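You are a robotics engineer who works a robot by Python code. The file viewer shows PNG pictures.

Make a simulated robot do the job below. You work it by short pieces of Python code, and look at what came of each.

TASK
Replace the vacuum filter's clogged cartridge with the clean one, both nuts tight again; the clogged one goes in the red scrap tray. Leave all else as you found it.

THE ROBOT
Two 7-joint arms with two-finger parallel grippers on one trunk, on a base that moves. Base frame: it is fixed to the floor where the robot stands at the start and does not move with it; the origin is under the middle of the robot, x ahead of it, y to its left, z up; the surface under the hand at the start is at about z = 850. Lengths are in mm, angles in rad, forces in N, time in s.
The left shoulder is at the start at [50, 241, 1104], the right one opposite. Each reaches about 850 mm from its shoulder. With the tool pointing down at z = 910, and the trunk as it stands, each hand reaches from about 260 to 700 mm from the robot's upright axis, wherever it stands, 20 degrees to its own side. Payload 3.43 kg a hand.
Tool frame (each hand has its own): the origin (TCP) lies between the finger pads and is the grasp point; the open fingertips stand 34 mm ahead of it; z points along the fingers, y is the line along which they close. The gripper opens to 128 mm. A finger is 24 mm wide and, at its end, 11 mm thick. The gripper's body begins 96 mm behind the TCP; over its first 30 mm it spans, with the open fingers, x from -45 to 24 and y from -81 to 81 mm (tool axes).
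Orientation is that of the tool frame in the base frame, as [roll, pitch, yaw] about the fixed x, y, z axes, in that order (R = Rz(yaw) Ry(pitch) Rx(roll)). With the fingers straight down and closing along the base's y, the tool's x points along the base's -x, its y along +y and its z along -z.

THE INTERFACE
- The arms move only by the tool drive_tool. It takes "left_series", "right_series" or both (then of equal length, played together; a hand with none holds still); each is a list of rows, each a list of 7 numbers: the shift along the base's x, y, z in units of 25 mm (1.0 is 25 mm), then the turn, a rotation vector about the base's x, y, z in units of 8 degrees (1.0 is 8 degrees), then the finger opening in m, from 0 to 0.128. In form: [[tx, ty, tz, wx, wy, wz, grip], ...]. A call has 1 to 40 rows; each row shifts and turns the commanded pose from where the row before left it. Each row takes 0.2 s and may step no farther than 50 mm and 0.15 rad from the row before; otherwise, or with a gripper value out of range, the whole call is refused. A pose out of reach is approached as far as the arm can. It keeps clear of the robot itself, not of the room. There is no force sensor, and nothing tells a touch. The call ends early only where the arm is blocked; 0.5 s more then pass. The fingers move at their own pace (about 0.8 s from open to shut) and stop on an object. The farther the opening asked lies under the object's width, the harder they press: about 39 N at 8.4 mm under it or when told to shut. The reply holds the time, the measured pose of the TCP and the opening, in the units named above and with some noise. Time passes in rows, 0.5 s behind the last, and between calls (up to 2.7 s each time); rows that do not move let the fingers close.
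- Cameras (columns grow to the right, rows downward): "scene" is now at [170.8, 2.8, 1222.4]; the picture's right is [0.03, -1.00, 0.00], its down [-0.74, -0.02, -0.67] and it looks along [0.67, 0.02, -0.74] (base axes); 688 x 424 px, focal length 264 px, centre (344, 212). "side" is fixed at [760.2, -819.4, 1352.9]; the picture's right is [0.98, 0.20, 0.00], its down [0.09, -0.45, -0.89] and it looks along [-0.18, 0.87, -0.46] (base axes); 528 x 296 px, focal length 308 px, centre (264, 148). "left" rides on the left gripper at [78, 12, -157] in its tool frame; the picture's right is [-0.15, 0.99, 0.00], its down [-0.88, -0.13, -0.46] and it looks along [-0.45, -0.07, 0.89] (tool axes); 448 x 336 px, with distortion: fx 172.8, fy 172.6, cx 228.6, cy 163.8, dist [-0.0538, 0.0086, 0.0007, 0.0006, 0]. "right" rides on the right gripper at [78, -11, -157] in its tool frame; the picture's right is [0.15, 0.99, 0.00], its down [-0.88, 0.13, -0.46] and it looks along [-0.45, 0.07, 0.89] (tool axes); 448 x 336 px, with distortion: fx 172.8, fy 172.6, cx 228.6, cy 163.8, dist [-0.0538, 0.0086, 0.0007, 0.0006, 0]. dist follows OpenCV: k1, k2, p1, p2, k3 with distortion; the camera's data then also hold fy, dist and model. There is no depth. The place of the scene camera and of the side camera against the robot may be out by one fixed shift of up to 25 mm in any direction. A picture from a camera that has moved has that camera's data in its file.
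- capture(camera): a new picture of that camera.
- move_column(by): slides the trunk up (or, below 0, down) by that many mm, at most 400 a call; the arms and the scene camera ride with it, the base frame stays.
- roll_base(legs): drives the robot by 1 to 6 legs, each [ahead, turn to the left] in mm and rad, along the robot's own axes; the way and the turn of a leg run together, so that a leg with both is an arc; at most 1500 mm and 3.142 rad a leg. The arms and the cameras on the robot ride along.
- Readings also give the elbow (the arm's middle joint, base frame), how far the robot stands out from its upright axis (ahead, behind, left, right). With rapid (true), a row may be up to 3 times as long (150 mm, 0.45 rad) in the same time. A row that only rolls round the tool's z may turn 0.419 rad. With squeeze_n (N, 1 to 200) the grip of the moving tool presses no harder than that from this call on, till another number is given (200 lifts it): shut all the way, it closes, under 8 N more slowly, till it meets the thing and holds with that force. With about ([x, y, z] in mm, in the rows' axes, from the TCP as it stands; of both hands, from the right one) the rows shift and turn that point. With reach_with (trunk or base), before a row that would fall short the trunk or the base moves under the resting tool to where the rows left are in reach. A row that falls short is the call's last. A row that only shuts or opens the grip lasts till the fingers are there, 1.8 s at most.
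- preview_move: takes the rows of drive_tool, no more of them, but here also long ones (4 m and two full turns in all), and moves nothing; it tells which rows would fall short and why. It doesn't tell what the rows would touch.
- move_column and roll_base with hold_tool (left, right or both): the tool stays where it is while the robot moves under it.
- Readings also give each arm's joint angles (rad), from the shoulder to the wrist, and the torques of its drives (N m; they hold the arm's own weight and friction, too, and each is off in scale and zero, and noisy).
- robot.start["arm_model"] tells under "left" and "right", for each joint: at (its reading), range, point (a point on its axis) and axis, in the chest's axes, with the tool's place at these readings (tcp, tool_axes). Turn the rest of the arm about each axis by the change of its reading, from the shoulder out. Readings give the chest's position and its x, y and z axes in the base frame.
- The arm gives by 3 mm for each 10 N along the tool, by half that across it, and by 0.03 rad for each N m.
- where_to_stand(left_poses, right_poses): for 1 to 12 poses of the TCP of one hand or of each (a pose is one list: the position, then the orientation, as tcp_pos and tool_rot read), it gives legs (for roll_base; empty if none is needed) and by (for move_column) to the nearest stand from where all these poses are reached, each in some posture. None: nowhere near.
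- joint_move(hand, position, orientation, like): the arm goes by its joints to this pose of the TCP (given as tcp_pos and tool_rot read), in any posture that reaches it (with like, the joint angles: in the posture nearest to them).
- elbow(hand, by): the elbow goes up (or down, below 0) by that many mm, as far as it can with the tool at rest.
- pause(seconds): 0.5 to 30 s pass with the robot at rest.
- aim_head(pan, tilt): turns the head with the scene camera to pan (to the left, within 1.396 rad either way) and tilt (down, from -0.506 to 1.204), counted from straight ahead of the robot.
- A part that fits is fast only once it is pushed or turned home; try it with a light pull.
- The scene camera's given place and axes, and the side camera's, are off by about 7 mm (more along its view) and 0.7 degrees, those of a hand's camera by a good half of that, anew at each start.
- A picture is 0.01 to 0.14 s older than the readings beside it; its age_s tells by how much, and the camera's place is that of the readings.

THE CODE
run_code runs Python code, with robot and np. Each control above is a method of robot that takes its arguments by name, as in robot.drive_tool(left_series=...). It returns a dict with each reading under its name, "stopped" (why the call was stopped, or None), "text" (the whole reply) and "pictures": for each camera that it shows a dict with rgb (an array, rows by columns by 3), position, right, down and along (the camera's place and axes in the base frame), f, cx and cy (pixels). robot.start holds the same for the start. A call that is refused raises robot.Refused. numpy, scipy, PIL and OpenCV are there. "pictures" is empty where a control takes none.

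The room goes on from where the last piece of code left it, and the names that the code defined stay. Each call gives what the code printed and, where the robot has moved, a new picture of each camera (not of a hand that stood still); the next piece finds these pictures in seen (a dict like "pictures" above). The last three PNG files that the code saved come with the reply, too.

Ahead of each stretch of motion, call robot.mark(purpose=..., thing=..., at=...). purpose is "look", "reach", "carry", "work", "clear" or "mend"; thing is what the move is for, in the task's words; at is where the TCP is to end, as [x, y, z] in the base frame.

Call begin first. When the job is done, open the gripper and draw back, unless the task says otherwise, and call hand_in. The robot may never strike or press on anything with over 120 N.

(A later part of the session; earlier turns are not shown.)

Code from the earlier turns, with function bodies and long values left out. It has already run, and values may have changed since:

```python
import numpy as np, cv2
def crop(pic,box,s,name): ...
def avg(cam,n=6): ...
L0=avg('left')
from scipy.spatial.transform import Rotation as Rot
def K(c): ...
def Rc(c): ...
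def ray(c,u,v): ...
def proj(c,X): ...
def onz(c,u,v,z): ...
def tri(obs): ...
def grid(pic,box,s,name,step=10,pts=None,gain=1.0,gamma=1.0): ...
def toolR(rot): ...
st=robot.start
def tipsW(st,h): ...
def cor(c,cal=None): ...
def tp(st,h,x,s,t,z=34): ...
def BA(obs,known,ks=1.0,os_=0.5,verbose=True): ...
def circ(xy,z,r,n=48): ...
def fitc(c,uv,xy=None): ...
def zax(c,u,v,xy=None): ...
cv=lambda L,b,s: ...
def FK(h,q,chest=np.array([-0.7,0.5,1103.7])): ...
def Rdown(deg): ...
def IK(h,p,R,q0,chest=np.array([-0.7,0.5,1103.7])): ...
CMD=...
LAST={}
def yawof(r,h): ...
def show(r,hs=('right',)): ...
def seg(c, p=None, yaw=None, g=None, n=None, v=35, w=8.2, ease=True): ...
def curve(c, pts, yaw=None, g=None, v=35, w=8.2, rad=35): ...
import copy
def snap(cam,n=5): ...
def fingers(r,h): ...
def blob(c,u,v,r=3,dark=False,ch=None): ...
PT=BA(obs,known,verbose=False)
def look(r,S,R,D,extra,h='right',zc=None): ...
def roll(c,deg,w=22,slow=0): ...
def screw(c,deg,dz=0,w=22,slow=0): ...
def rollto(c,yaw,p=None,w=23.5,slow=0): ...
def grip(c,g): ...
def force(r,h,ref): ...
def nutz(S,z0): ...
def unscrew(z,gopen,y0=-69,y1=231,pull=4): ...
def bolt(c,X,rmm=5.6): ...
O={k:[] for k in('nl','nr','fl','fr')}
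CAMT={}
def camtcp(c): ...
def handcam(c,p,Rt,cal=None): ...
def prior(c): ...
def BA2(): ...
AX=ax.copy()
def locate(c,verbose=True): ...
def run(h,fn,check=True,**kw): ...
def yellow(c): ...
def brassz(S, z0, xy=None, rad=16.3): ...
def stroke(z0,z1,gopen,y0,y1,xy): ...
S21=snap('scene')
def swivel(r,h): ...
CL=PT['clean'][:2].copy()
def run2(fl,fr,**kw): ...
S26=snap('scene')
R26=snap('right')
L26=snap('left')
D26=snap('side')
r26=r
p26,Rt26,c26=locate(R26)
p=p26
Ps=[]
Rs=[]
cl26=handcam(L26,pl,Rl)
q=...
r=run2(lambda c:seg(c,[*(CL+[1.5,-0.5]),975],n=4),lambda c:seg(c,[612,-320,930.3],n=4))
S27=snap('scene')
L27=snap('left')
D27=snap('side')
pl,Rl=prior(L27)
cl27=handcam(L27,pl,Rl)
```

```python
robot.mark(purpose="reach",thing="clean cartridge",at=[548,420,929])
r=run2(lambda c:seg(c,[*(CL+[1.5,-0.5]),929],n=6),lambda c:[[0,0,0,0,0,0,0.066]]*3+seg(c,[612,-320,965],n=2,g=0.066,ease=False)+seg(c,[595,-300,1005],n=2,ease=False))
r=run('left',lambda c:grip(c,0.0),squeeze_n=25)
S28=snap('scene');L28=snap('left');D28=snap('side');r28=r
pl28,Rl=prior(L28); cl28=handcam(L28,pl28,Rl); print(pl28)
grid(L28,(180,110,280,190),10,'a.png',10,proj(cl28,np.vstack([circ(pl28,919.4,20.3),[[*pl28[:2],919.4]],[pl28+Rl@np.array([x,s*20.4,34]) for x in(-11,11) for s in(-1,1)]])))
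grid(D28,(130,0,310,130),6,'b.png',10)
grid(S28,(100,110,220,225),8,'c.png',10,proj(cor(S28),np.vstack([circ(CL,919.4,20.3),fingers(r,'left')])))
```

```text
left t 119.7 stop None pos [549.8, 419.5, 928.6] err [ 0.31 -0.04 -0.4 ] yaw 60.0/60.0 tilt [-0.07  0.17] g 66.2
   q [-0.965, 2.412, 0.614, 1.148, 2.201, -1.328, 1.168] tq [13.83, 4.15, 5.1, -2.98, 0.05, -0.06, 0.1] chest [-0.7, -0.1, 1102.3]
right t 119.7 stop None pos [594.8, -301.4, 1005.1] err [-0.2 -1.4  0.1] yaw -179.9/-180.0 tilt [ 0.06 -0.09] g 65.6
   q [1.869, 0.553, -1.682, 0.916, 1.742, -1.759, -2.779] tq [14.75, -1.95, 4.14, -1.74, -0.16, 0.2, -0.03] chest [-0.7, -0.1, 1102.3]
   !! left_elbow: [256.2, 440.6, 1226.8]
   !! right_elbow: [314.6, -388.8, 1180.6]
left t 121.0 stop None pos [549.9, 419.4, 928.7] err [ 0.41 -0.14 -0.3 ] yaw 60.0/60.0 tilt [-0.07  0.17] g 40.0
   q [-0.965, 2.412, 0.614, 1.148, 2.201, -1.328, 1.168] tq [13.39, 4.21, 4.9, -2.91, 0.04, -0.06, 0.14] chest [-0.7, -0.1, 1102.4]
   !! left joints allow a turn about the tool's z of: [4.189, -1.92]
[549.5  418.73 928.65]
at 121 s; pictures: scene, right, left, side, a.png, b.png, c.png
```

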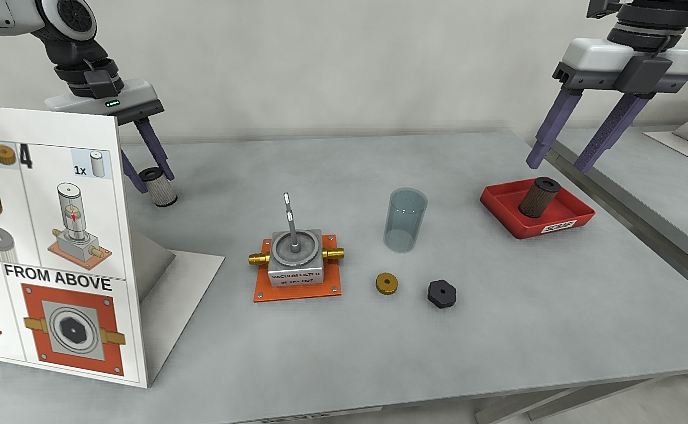

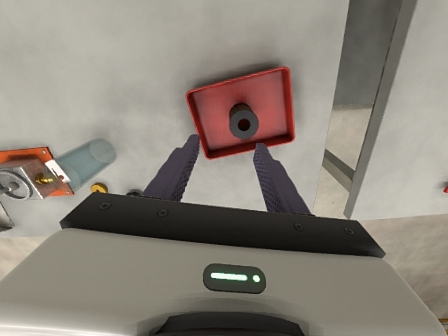

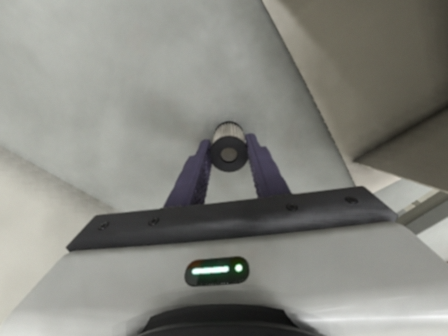

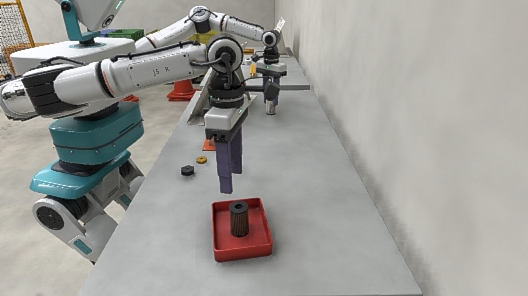

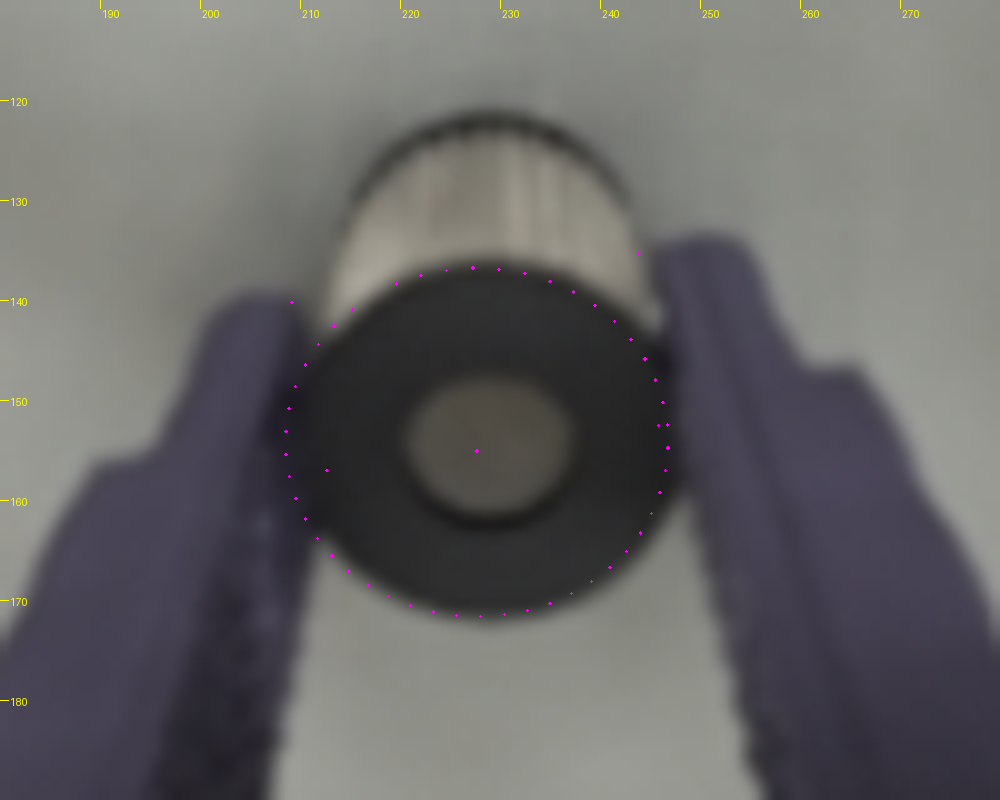

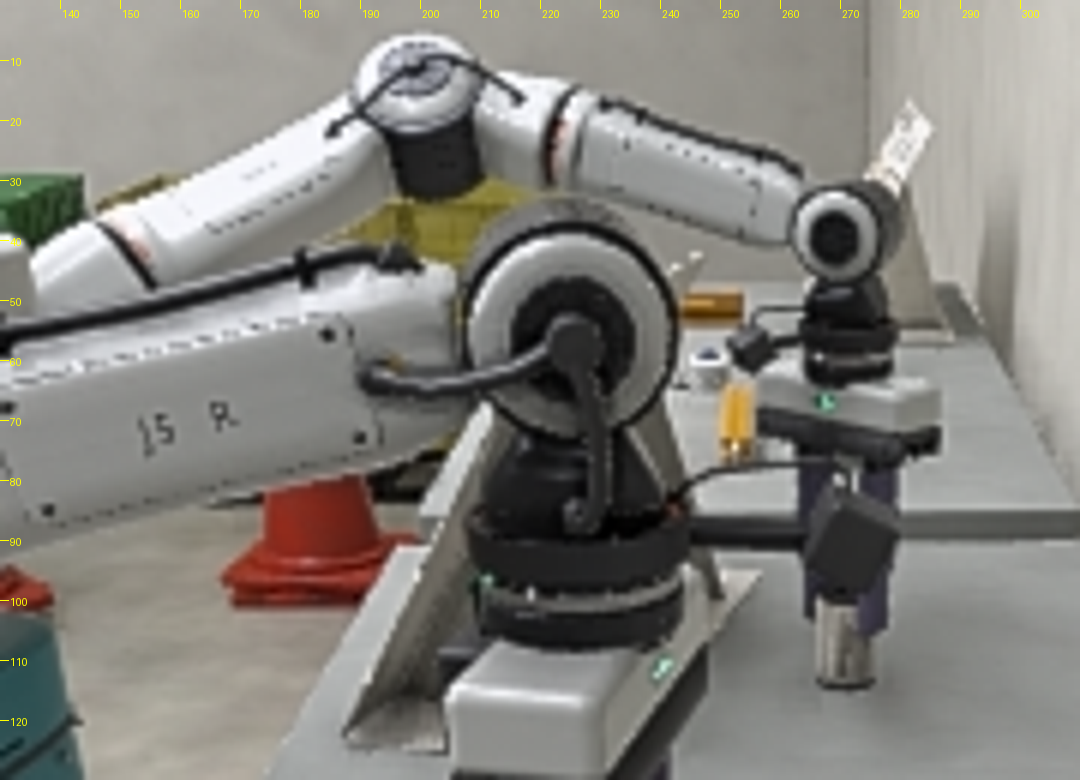

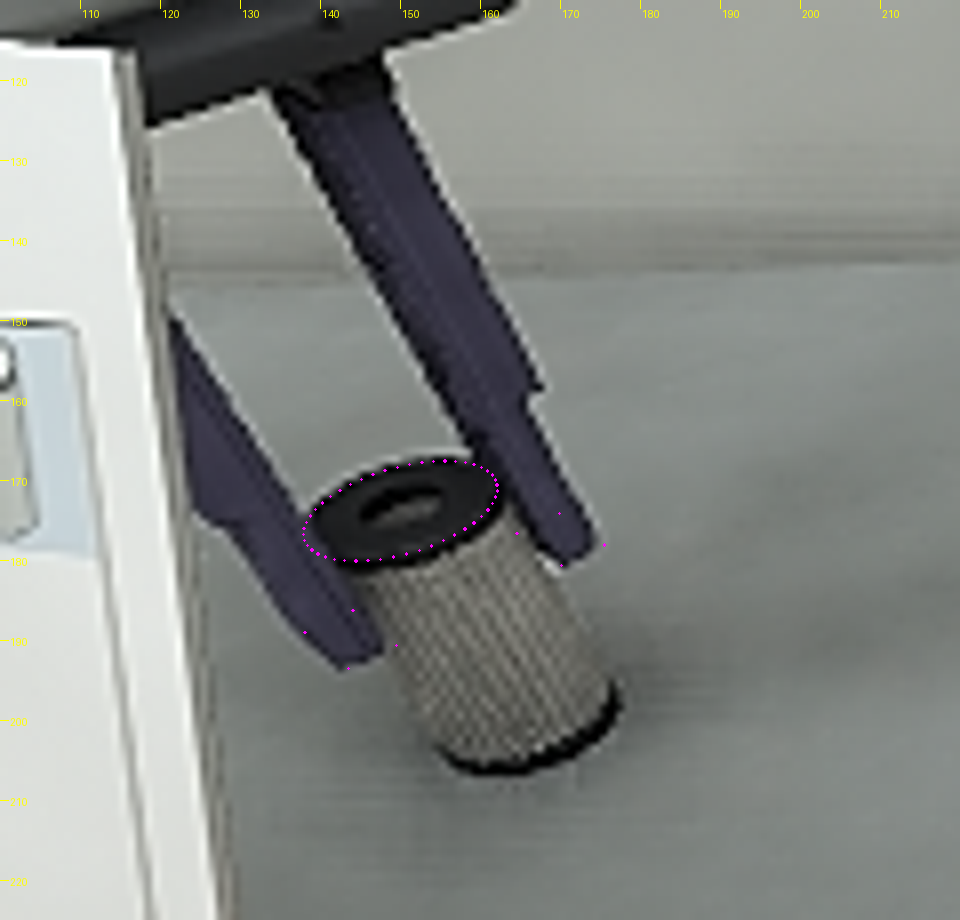

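```python
fn=lambda c:curve(c,[[549.5,419.5,1000],[540,240,1085],[*AX,1118],[*AX,1096]],yaw=40,v=26,rad=45)
c=copy.deepcopy(CMD['left']); rows=fn(c)+seg(c,[*AX,972],n=6); print(robot.preview_move(left_series=rows)['text'])
robot.mark(purpose="carry",thing="clean cartridge",at=[426.8,107.5,974])
r=run('left',fn); print(r['left_elbow'])
S29=snap('scene');L29=snap('left');D29=snap('side');r29=r
p,Rl,cl29=locate(L29)
ex=[circ(p,p[2]-9.3,20.3),circ(p,p[2]-79.3,20.3),[[*AX,1005.8]]]
look(r,S29,L29,D29,ex,h='left',zc=[*AX,1035])
```

```text
left hand would fall short: row 11, 13, 14, 15 (row 11: joint 1, 2 at its end (1 is at the shoulder); short by 12.0 mm and 0.017 rad; another posture of the arm reaches the last pose; with reach_with the robot looks for a place from which the rows are in reach)
Traceback (most recent call last):
  File "code40", line 5, in <module>
    r=run('left',fn); print(r['left_elbow'])
  File "code28", line 7, in run
    if 'every row is in reach' not in t: raise RuntimeError(t)
                                         ^^^^^^^^^^^^^^^^^^^^^
RuntimeError: left hand would fall short: row 11, 13, 14, 15 (row 11: joint 1, 2 at its end (1 is at the shoulder); short by 12.0 mm and 0.017 rad; another posture of the arm reaches the last pose; with reach_with the robot looks for a place from which the rows are in reach)
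at 121 s; pictures: scene, side
```

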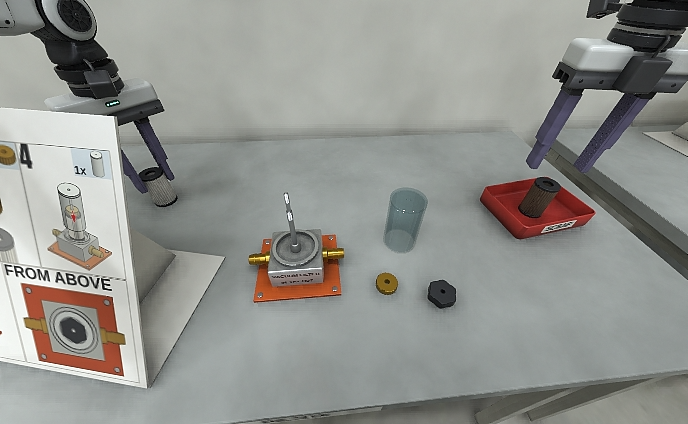

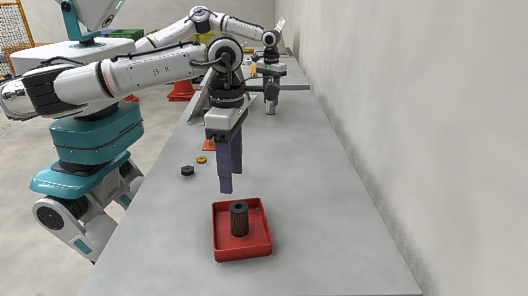

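```python
q0=np.array(r28['left_joint angles'])
def track(h,q,pts,yaw):
    for p in pts:
        q,e=IK(h,np.array(p,float),Rdown(yaw),q); J=FK(h,q)[2]; print(np.array(p),q,'err %.1f'%e,'elbow',J[3][0])
    return q
track('left',q0,[[549,419,1000],[520,330,1080],[480,220,1110],[*AX,1110],[*AX,1040],[*AX,974]],40)
for pts in ([[549.5,419.5,1020],[490,300,1120],[470,200,1120],[*AX,1118],[*AX,1096]],[[549.5,419.5,1000],[485,250,1100],[*AX,1118],[*AX,1096]]):
  for yaw in (40,0,90):
    c=copy.deepcopy(CMD['left']); rows=curve(c,pts,yaw=yaw,v=26,rad=45)+seg(c,[*AX,972],n=6); print(len(rows),yaw,robot.preview_move(left_series=rows)['text'])
```

```text
[ 549  419 1000] [-0.87  2.45  0.63  1.06  2.24 -1.48  0.79] err 0.0 elbow [ 248.76  429.8  1249.79]
[ 520  330 1080] [-0.7   2.53  0.72  1.21  2.29 -1.6   1.01] err 0.0 elbow [ 230.44  408.1  1293.45]
[ 480  220 1110] [-0.76  2.57  1.09  1.39  2.21 -1.71  1.39] err 0.0 elbow [ 241.77  395.7  1292.76]
[ 426.8   107.55 1110.  ] [-0.99  2.57  1.57  1.65  2.09 -1.77  1.84] err 28.8 elbow [ 276.23  393.76 1251.64]
[ 426.8   107.55 1040.  ] [-1.14  2.57  1.57  1.75  1.97 -1.7   1.9 ] err 15.5 elbow [ 295.41  393.76 1216.89]
[426.8  107.55 974.  ] [-1.15  2.57  1.4   1.82  1.92 -1.52  1.91] err 10.5 elbow [ 298.02  394.01 1210.68]
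24 40 left hand would fall short: row 14, 15, 16 (row 14: joint 2 at its end (1 is at the shoulder); short by 24.0 mm and 0.017 rad; another posture of the arm reaches the last pose; with reach_with the robot looks for a place from which the rows are in reach)
24 0 left hand would fall short: row 14, 15, 16 (row 14: joint 2 at its end (1 is at the shoulder); short by 24.0 mm and 0.052 rad; another posture of the arm reaches the last pose; with reach_with the robot looks for a place from which the rows are in reach)
24 90 left hand would fall short: row 14, 15, 16 (row 14: joint 2 at its end (1 is at the shoulder); short by 24.0 mm and 0.017 rad; another posture of the arm reaches the last pose; with reach_with the robot looks for a place from which the rows are in reach)
23 40 left hand would fall short: row 13, 14, 15 (row 13: joint 2 at its end (1 is at the shoulder); short by 8.0 mm and 0.0 rad; another posture of the arm reaches the last pose; with reach_with the robot looks for a place from which the rows are in reach)
23 0 left hand would fall short: row 13, 14, 15 (row 13: joint 2 at its end (1 is at the shoulder); short by 6.0 mm and 0.017 rad; another posture of the arm reaches the last pose; with reach_with the robot looks for a place from which the rows are in reach)
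23 90 left hand would fall short: row 13, 14, 15 (row 13: joint 2 at its end (1 is at the shoulder); short by 9.0 mm and 0.0 rad; another posture of the arm reaches the last pose; with reach_with the robot looks for a place from which the rows are in reach)
at 121 s; pictures: scene, side
```

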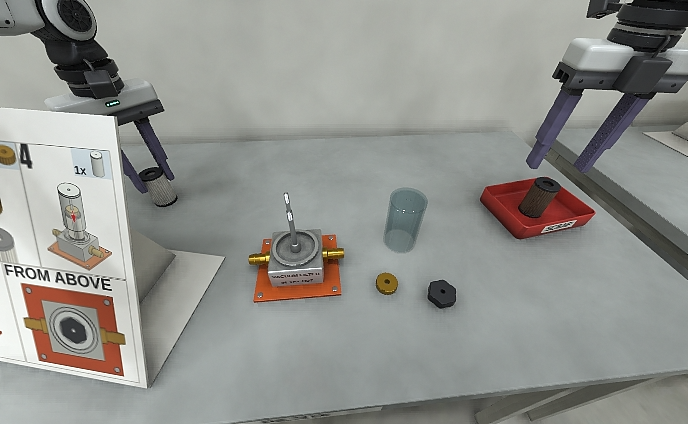

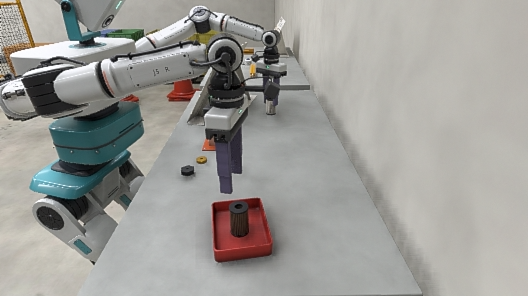

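```python
for th in (6,8,10):
    Rz=Rot.from_euler('z',np.radians(th)).as_matrix(); print('turn',th)
    track('left',q0,[Rz@np.array(p) for p in ([500,260,1090],[*AX,1112],[*AX,1040],[*AX,972])],40+th)
w=robot.where_to_stand(left_poses=[[*AX,z,3.1416,0,np.radians(40-180)] for z in (1110,972)]); print(w['text'])
```

```text
turn 6
[ 470.08  310.84 1090.  ] [-0.57  2.44  0.74  1.46  2.27 -1.61  1.27] err 0.0 elbow [ 195.28  430.74 1302.34]
[ 413.22  151.57 1112.  ] [-0.79  2.57  1.31  1.63  2.22 -1.72  1.82] err 0.0 elbow [ 245.3   394.32 1290.24]
[ 413.22  151.57 1040.  ] [-0.89  2.52  1.26  1.79  2.12 -1.57  1.88] err 0.0 elbow [ 256.51  408.02 1264.65]
[413.22 151.57 972.  ] [-0.99  2.49  1.2   1.89  2.01 -1.44  1.93] err 0.0 elbow [ 269.36  413.8  1239.56]
turn 8
[ 458.95  327.06 1090.  ] [-0.54  2.39  0.72  1.5   2.25 -1.62  1.29] err 0.0 elbow [ 182.87  443.22 1298.77]
[ 407.68  165.9  1112.  ] [-0.63  2.57  1.1   1.66  2.33 -1.63  1.76] err 0.0 elbow [ 216.16  395.55 1315.81]
[ 407.68  165.9  1040.  ] [-0.72  2.52  1.06  1.83  2.22 -1.47  1.83] err 0.0 elbow [ 229.93  407.83 1294.17]
[407.68 165.9  972.  ] [-0.82  2.51  1.    1.93  2.1  -1.32  1.89] err 0.0 elbow [ 247.04  411.88 1272.35]
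turn 10
[ 447.26  342.87 1090.  ] [-0.5   2.34  0.7   1.53  2.23 -1.64  1.31] err 0.0 elbow [ 170.14  455.33 1294.14]
[ 401.64  180.03 1112.  ] [-0.52  2.57  0.96  1.7   2.39 -1.58  1.72] err 0.0 elbow [ 193.82  396.76 1330.8 ]
[ 401.64  180.03 1040.  ] [-0.61  2.52  0.92  1.86  2.29 -1.41  1.79] err 0.0 elbow [ 209.02  408.24 1311.69]
[401.64 180.03 972.  ] [-0.71  2.51  0.86  1.96  2.17 -1.25  1.86] err 0.0 elbow [ 228.81  411.34 1292.13]
legs: []
by: 0.0
at 121 s; pictures: scene, side
```

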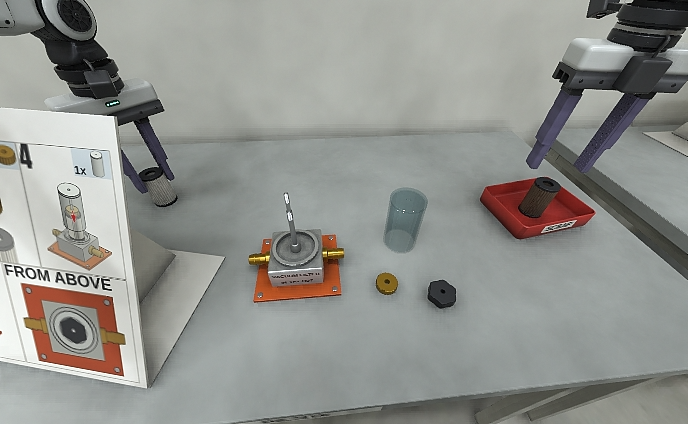

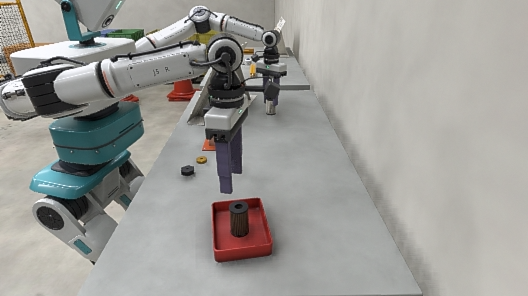

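```python
robot.mark(purpose="carry",thing="clean cartridge",at=[426.8,107.5,974])
r=run('left',lambda c:curve(c,[[549.5,419.5,1010],[480,255,1102]],yaw=52,v=26,rad=55)); print(r['left_elbow'])
Sb=snap('scene'); rb=r
r=robot.roll_base(legs=[[0,-0.157]]); print(r['text']); LAST['r']=r; ra=r
S29=snap('scene');L29=snap('left');D29=snap('side')
pts=np.array([PT[k] for k in O]+[PT['tip'],PT['boardTR'],PT['boardBR'],PT['boardback'],PT['nuttab']])
grid(S29,(0,90,500,400),3,'a.png',20,proj(cor(S29),pts))
print(D29['position'],S29['position'])
```

```text
left t 123.8 stop None pos [478.6, 255.4, 1101.3] err [-1.4  0.4 -0.7] yaw 51.9/52.0 tilt [0.15 0.25] g 40.1
   q [-0.682, 2.515, 0.941, 1.428, 2.241, -1.656, 1.506] tq [10.9, 2.65, 5.3, -3.47, 0.1, -0.09, 0.06] chest [-0.5, -0.3, 1103.4]
   !! left joints allow a turn about the tool's z of: [4.538, -1.396]
[223.7, 409.6, 1297.2]
clock: 124.9
left_tcp_pos: [513.0, 176.2, 1100.8]
left_tool_rot: [-3.137, 0.001, -2.397]
left_grip_width: 40.1
left_joint angles: [-0.684, 2.512, 0.941, 1.426, 2.243, -1.655, 1.504]
left_joint torques: [11.67, 3.15, 5.78, -3.16, 0.16, 0.01, 0.08]
left_elbow: [286.6, 371.7, 1296.2]
right_tcp_pos: [540.0, -391.1, 1004.9]
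right_tool_rot: [3.141, 0.0, -0.155]
right_grip_width: 65.6
right_joint angles: [1.864, 0.552, -1.681, 0.913, 1.742, -1.759, -2.78]
right_joint torques: [15.17, -1.52, 3.72, -1.86, -0.34, 0.21, 0.07]
right_elbow: [247.5, -433.9, 1181.0]
trunk travel left (down, up): [-276.0, 125.0]
robot x, y, heading: [0.2, 2.6, -0.159]
stands out: [696.0, 280.0, 486.0, 447.0]
chest position: [0.4, 0.9, 1104.2]
chest axes: [[0.9872, -0.1593, 0.0], [0.1593, 0.9872, -0.0006], [0.0001, 0.0006, 1.0]]
head pan, tilt: [0.119, 0.761]
[ 760.2 -819.4 1352.9] [ 175.6  -14.8 1231.2]
at 125 s; pictures: scene, right, left, side, a.png
```

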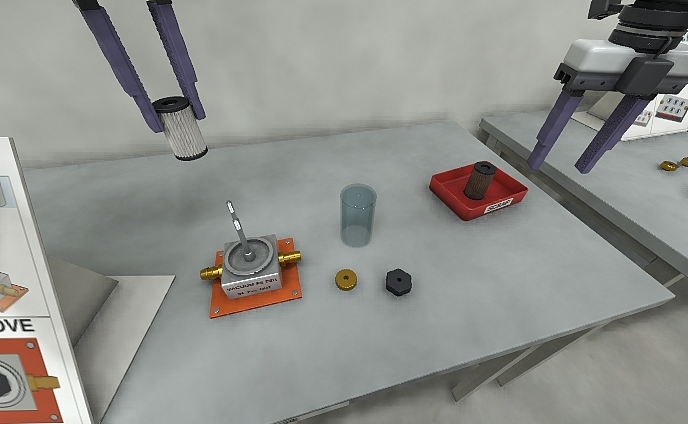

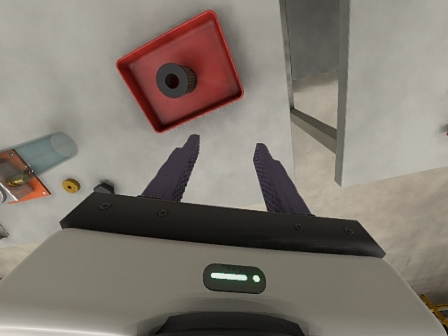

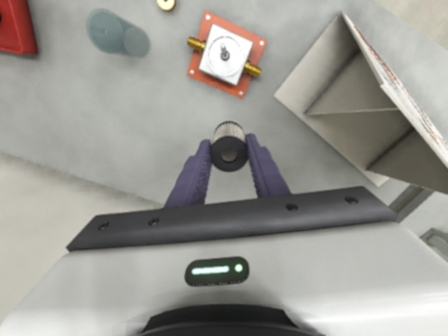

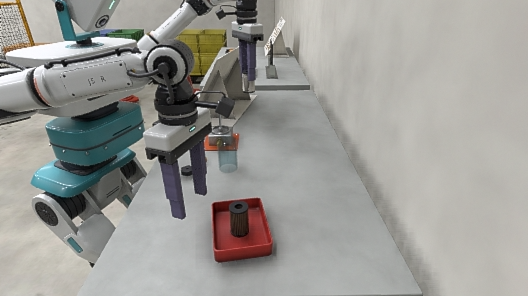

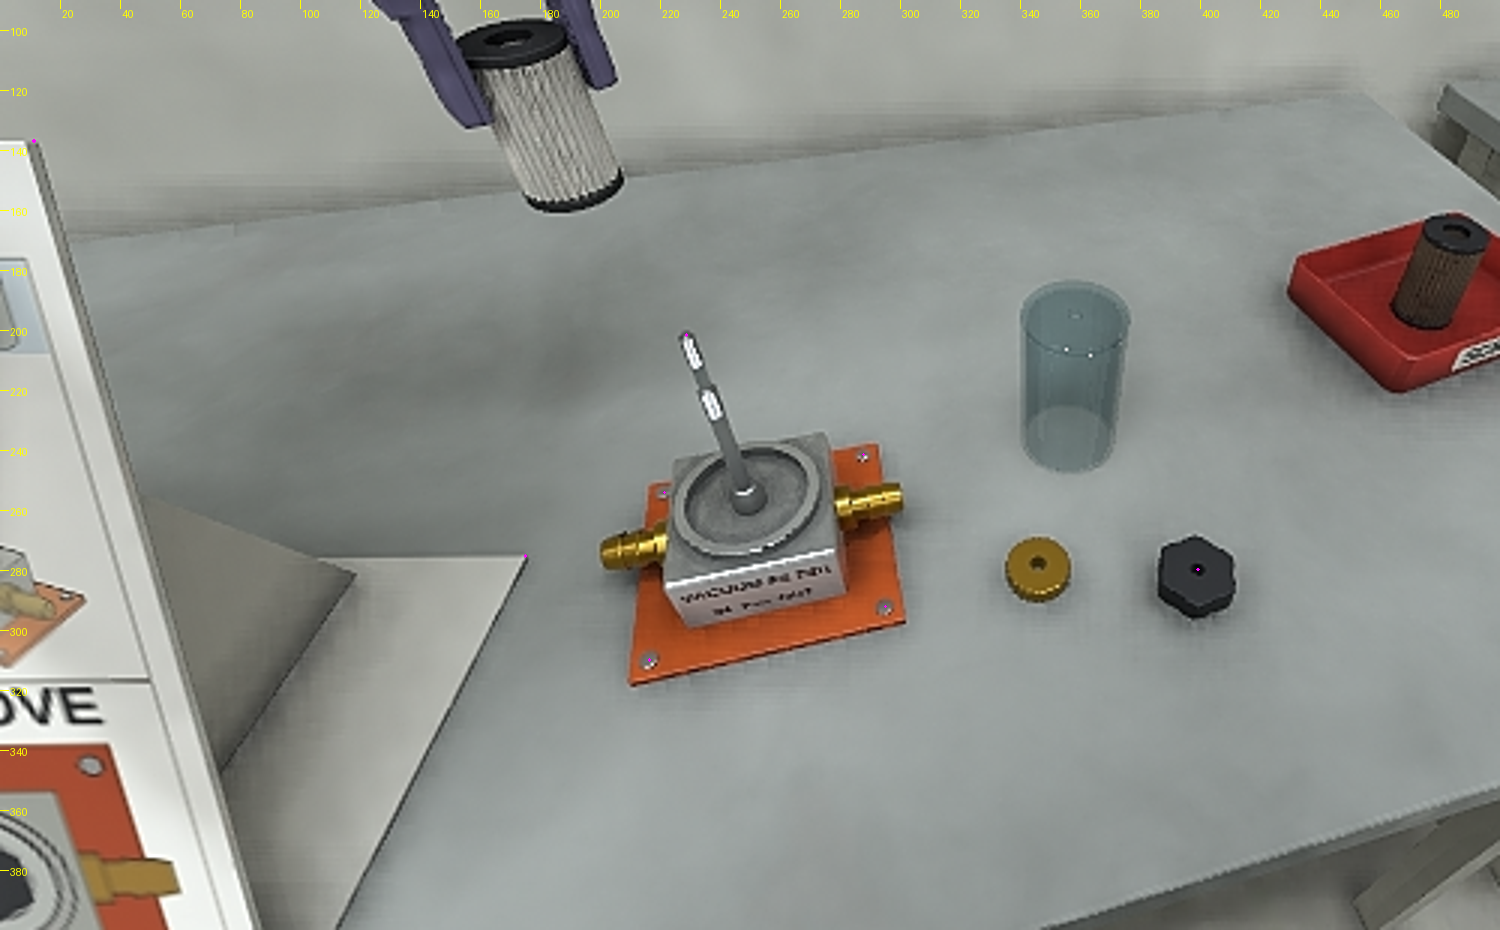

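```python
def FKr(h,r):
    C=np.array(r['chest axes']).T; p,R_,J=FK(h,r[h+'_joint angles'],np.zeros(3)); o=np.array(r['chest position'])
    return C@p+o,C@R_,[(C@a+o,C@b) for a,b in J]
def force(r,h,ref):
    p,R_,J=FKr(h,r); Jv=np.array([np.cross(a,(p-o)/1000) for o,a in J])
    dt=np.array(r[h+'_joint torques'])-np.array(ref[h+'_joint torques'])
    return np.linalg.lstsq(Jv,dt,rcond=None)[0]
print(FKr('left',r)[0],[ (k,np.round(proj(cor(S29),PT[k])[0]-bolt(S29,PT[k]),1)) for k in O if bolt(S29,PT[k])])
p,Rl,cl29=locate(L29)
CMD['left'].update(p=np.array([513.5,175.8,1101.2]),yaw=42.8); CMD['right'].update(p=np.array([540.3,-390.5,1005.]),yaw=171.0)
fn=lambda c:curve(c,[[450,126,1104],[*AX,1102],[*AX,1094]],v=18,rad=15)
c=copy.deepcopy(CMD['left']); rows=fn(c)+seg(c,[*AX,971],n=6); print(robot.preview_move(left_series=rows)['text'])
r=run('left',fn); print(r['left_elbow'])
S30=snap('scene');L30=snap('left');D30=snap('side');r30=r
p,Rl,cl30=locate(L30)
ex=[circ(p,p[2]-9.3,20.3),circ(p,p[2]-79.3,20.3),[[*AX,1005.8]]]
look(r,S30,L30,D30,ex,h='left',zc=[*AX,1035])
```

```text
[ 513.89  176.68 1100.72] [('nl', array([ 0.1, -0. ])), ('nr', array([ 0.2, -0.1])), ('fr', array([ 0.2, -0.3]))]
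located [ 513.03  174.25 1100.83] prior [ 513.01  175.84 1100.32] tilt [ 0.16 -0.18] bolts 3 res 0.44
every row is in reach
left t 126.7 stop None pos [427.5, 107.2, 1094.4] err [ 0.7  -0.35  0.4 ] yaw 42.7/42.8 tilt [ 0.22 -0.15] g 40.1
   q [-0.674, 2.512, 1.129, 1.731, 2.276, -1.616, 1.861] tq [9.86, 1.35, 5.17, -3.59, 0.12, -0.08, 0.07] chest [0.4, 0.4, 1104.4]
   !! left joints allow a turn about the tool's z of: [5.061, -1.222]
[280.8, 368.8, 1303.7]
located [ 427.17  104.93 1094.38] prior [ 427.04  106.25 1094.44] tilt [ 0.1  -0.18] bolts 2 res 0.26
at 127 s; pictures: scene, left, side, a.png, b.png, c.png
```

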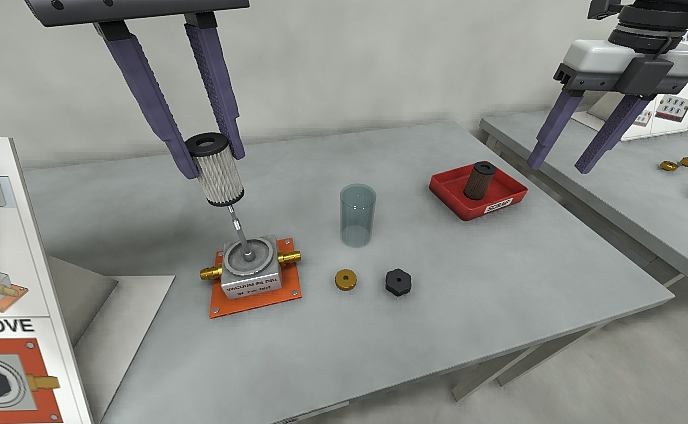

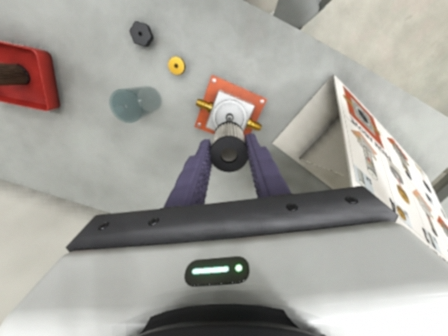

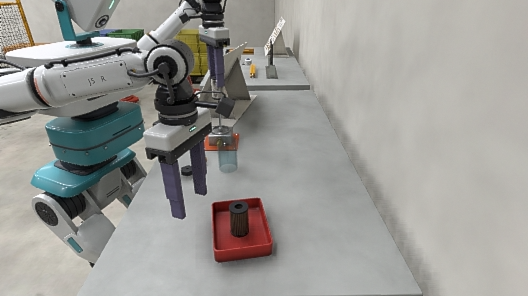

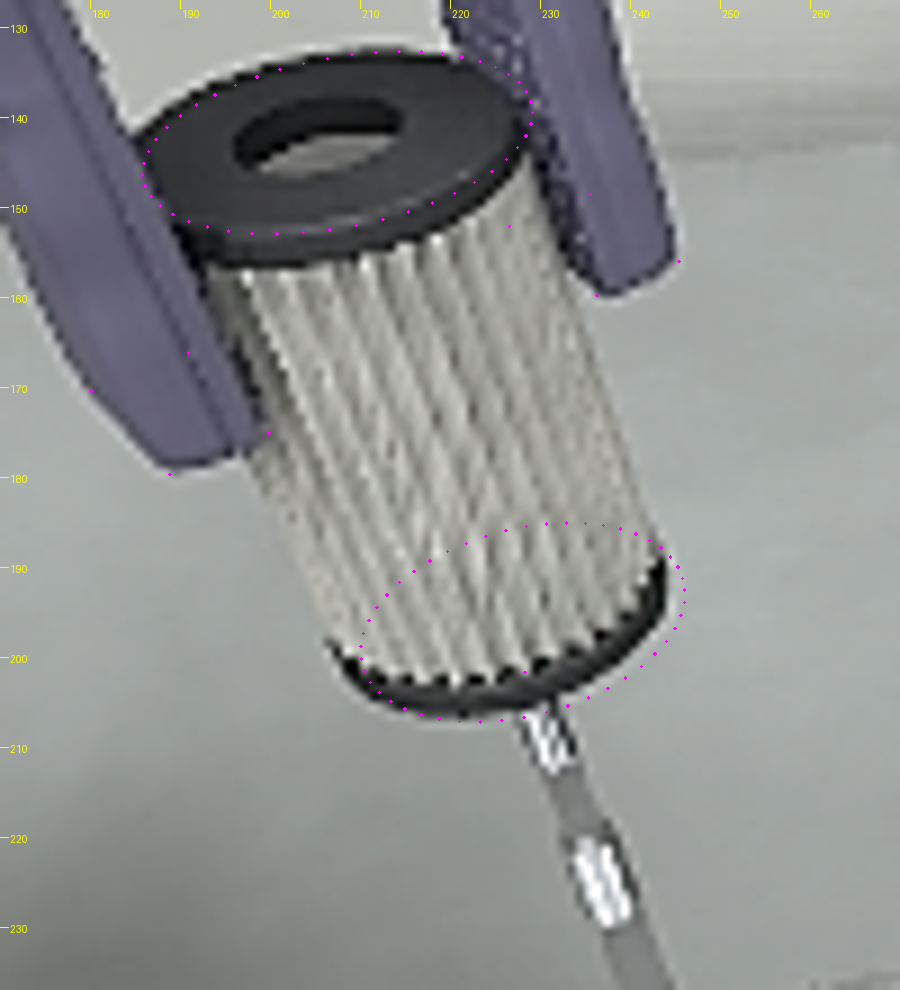

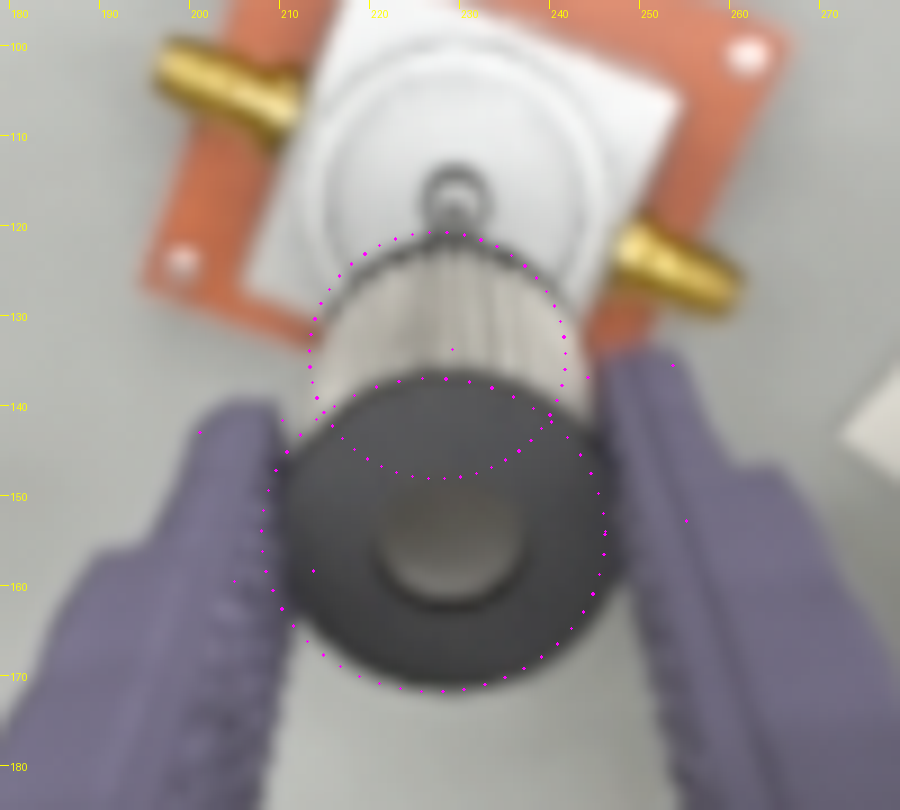

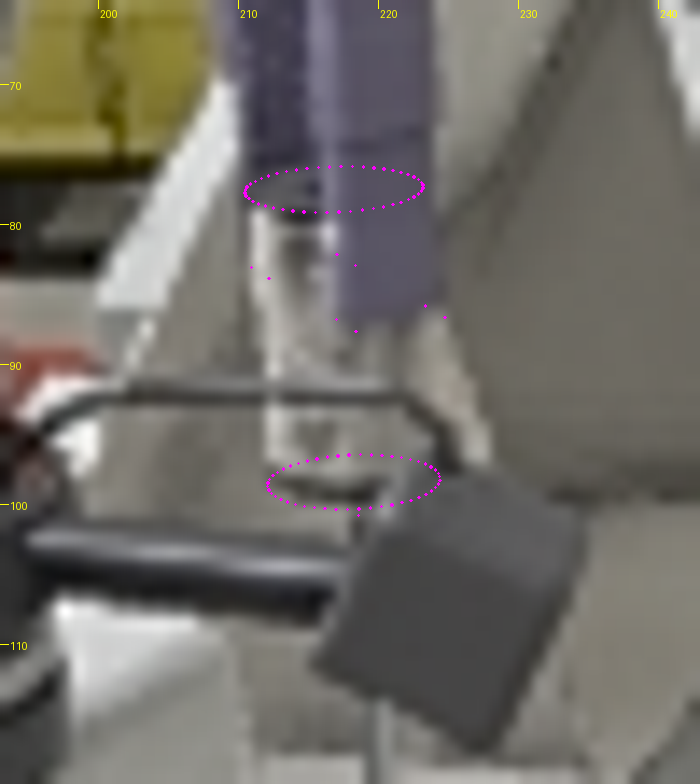

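```python
r=run('left',lambda c:seg(c,[*AX,1080],n=2,ease=False)+seg(c,[*AX,989],n=6)); print(r['left_elbow'],force(r,'left',r30))
S31=snap('scene');L31=snap('left');D31=snap('side');r31=r
p=prior(L31)[0];print(p)
ex=[circ(AX,p[2]-9.3,20.3),circ(AX,p[2]-79.3,20.3),[[*AX,1005.8]]]
look(r,S31,L31,D31,ex,h='left',zc=[*AX,955])
```

```text
left t 128.7 stop None pos [428.3, 106.7, 989.0] err [ 1.5  -0.85  0.  ] yaw 42.7/42.8 tilt [ 0.14 -0.07] g 40.1
   q [-0.799, 2.473, 1.019, 1.927, 2.117, -1.37, 1.941] tq [10.25, 1.32, 5.84, -2.39, 0.07, 0.02, 0.17] chest [-0.2, 0.3, 1103.5]
   !! left joints allow a turn about the tool's z of: [5.061, -1.047]
[301.7, 373.3, 1274.4] [-2.67 -0.33  1.6 ]
[427.69 106.41 988.34]
at 129 s; pictures: scene, left, side, a.png, b.png, c.png
```

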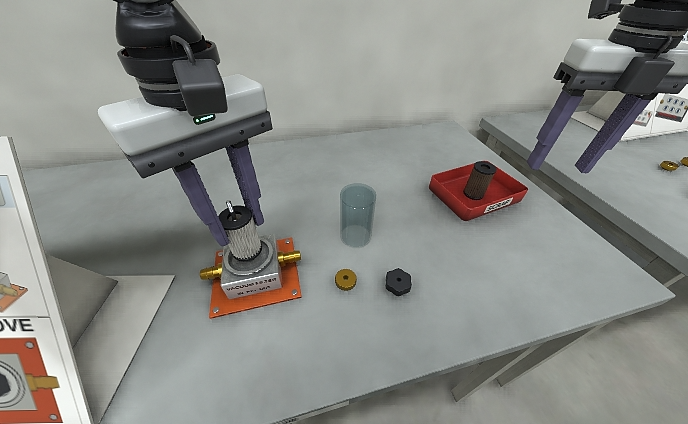

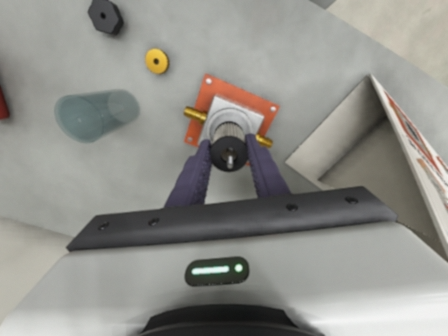

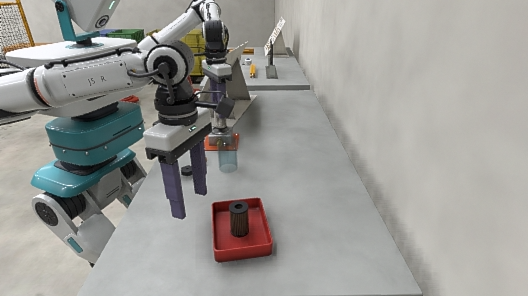

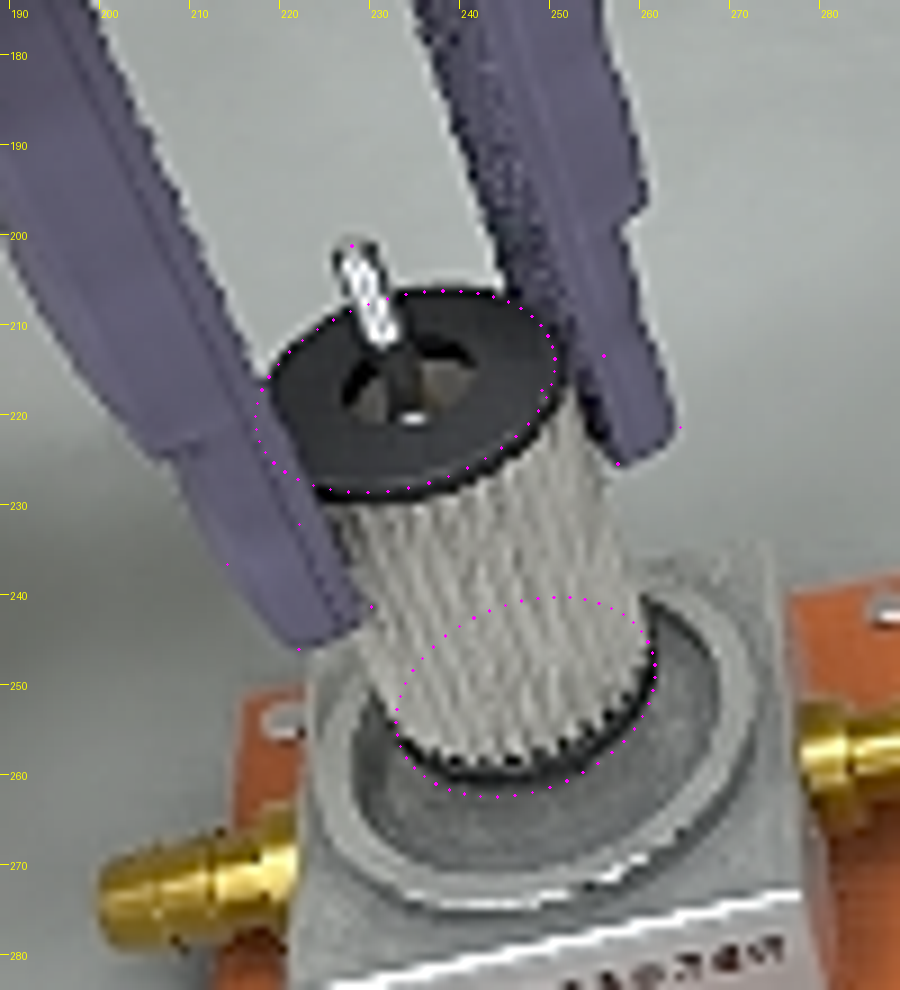

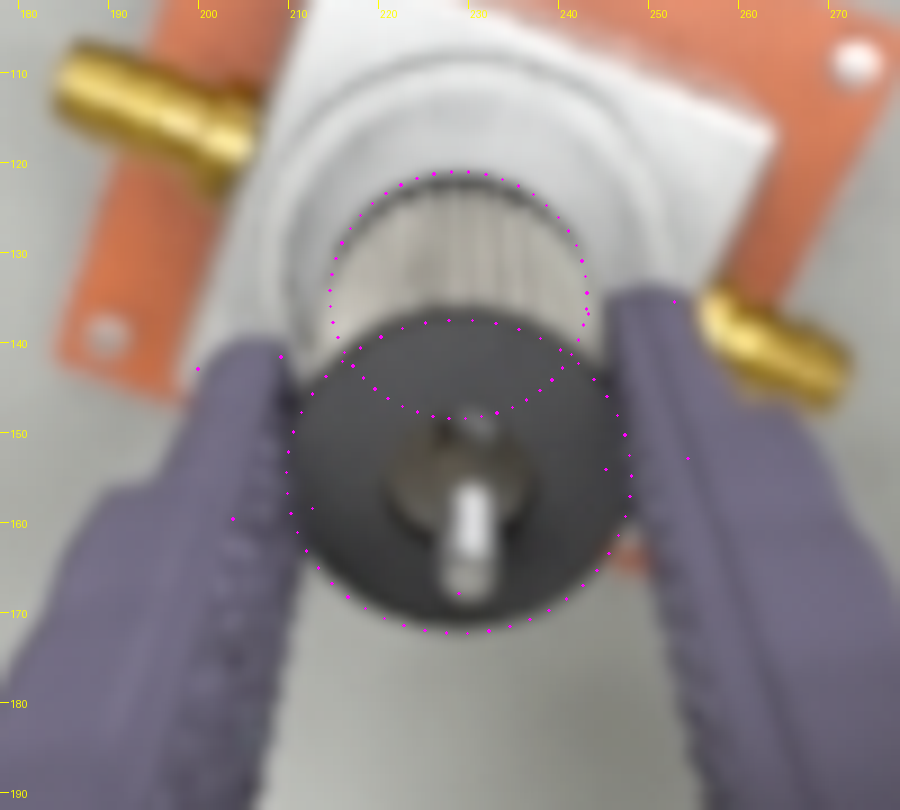

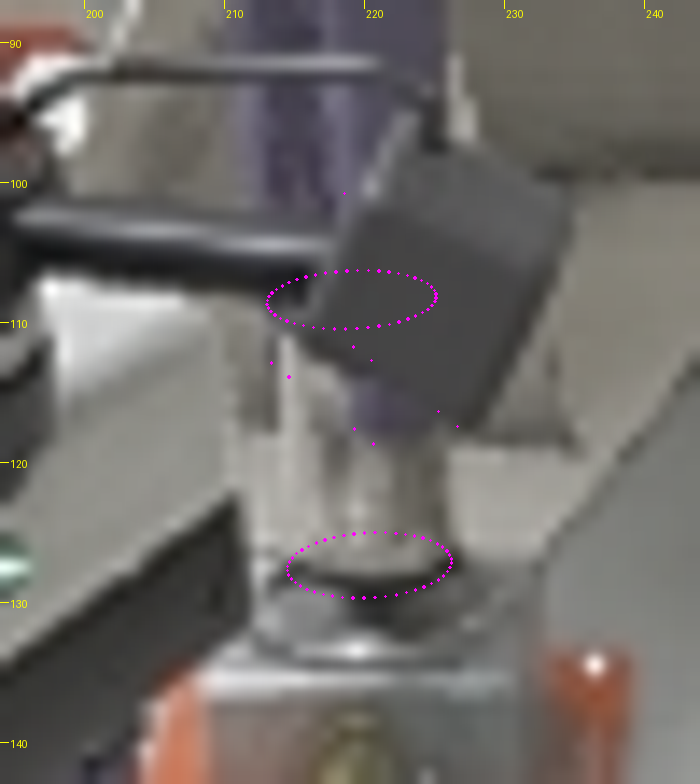

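```python
robot.mark(purpose="work",thing="clean cartridge",at=[426.8,107.5,973])
r=run('left',lambda c:seg(c,[425.6,108.5,981],n=2,ease=False)+seg(c,[425.6,108.5,970],n=3,ease=False)); print(force(r,'left',r31))
S32=snap('scene');L32=snap('left');D32=snap('side');r32=r
p=prior(L32)[0];print(p)
ex=[circ(AX,964.5,20.3),circ(AX,894.5,20.3),[[*AX,1005.8]]]
look(r,S32,L32,None,ex,h='left',zc=[*AX,950])
```

```text
left t 130.0 stop None pos [425.3, 106.5, 974.4] err [-0.3 -2.   4.4] yaw 42.8/42.8 tilt [ 0.46 -0.24] g 40.1
   q [-0.812, 2.468, 0.998, 1.96, 2.087, -1.328, 1.96] tq [5.74, 2.52, 2.14, -0.51, 0.32, -0.54, 0.08] chest [-0.7, -0.0, 1103.8]
   !! left joints allow a turn about the tool's z of: [5.061, -1.047]
[ -0.64   0.73 -12.79]
[424.53 106.6  973.84]
at 130 s; pictures: scene, left, side, a.png, b.png
```

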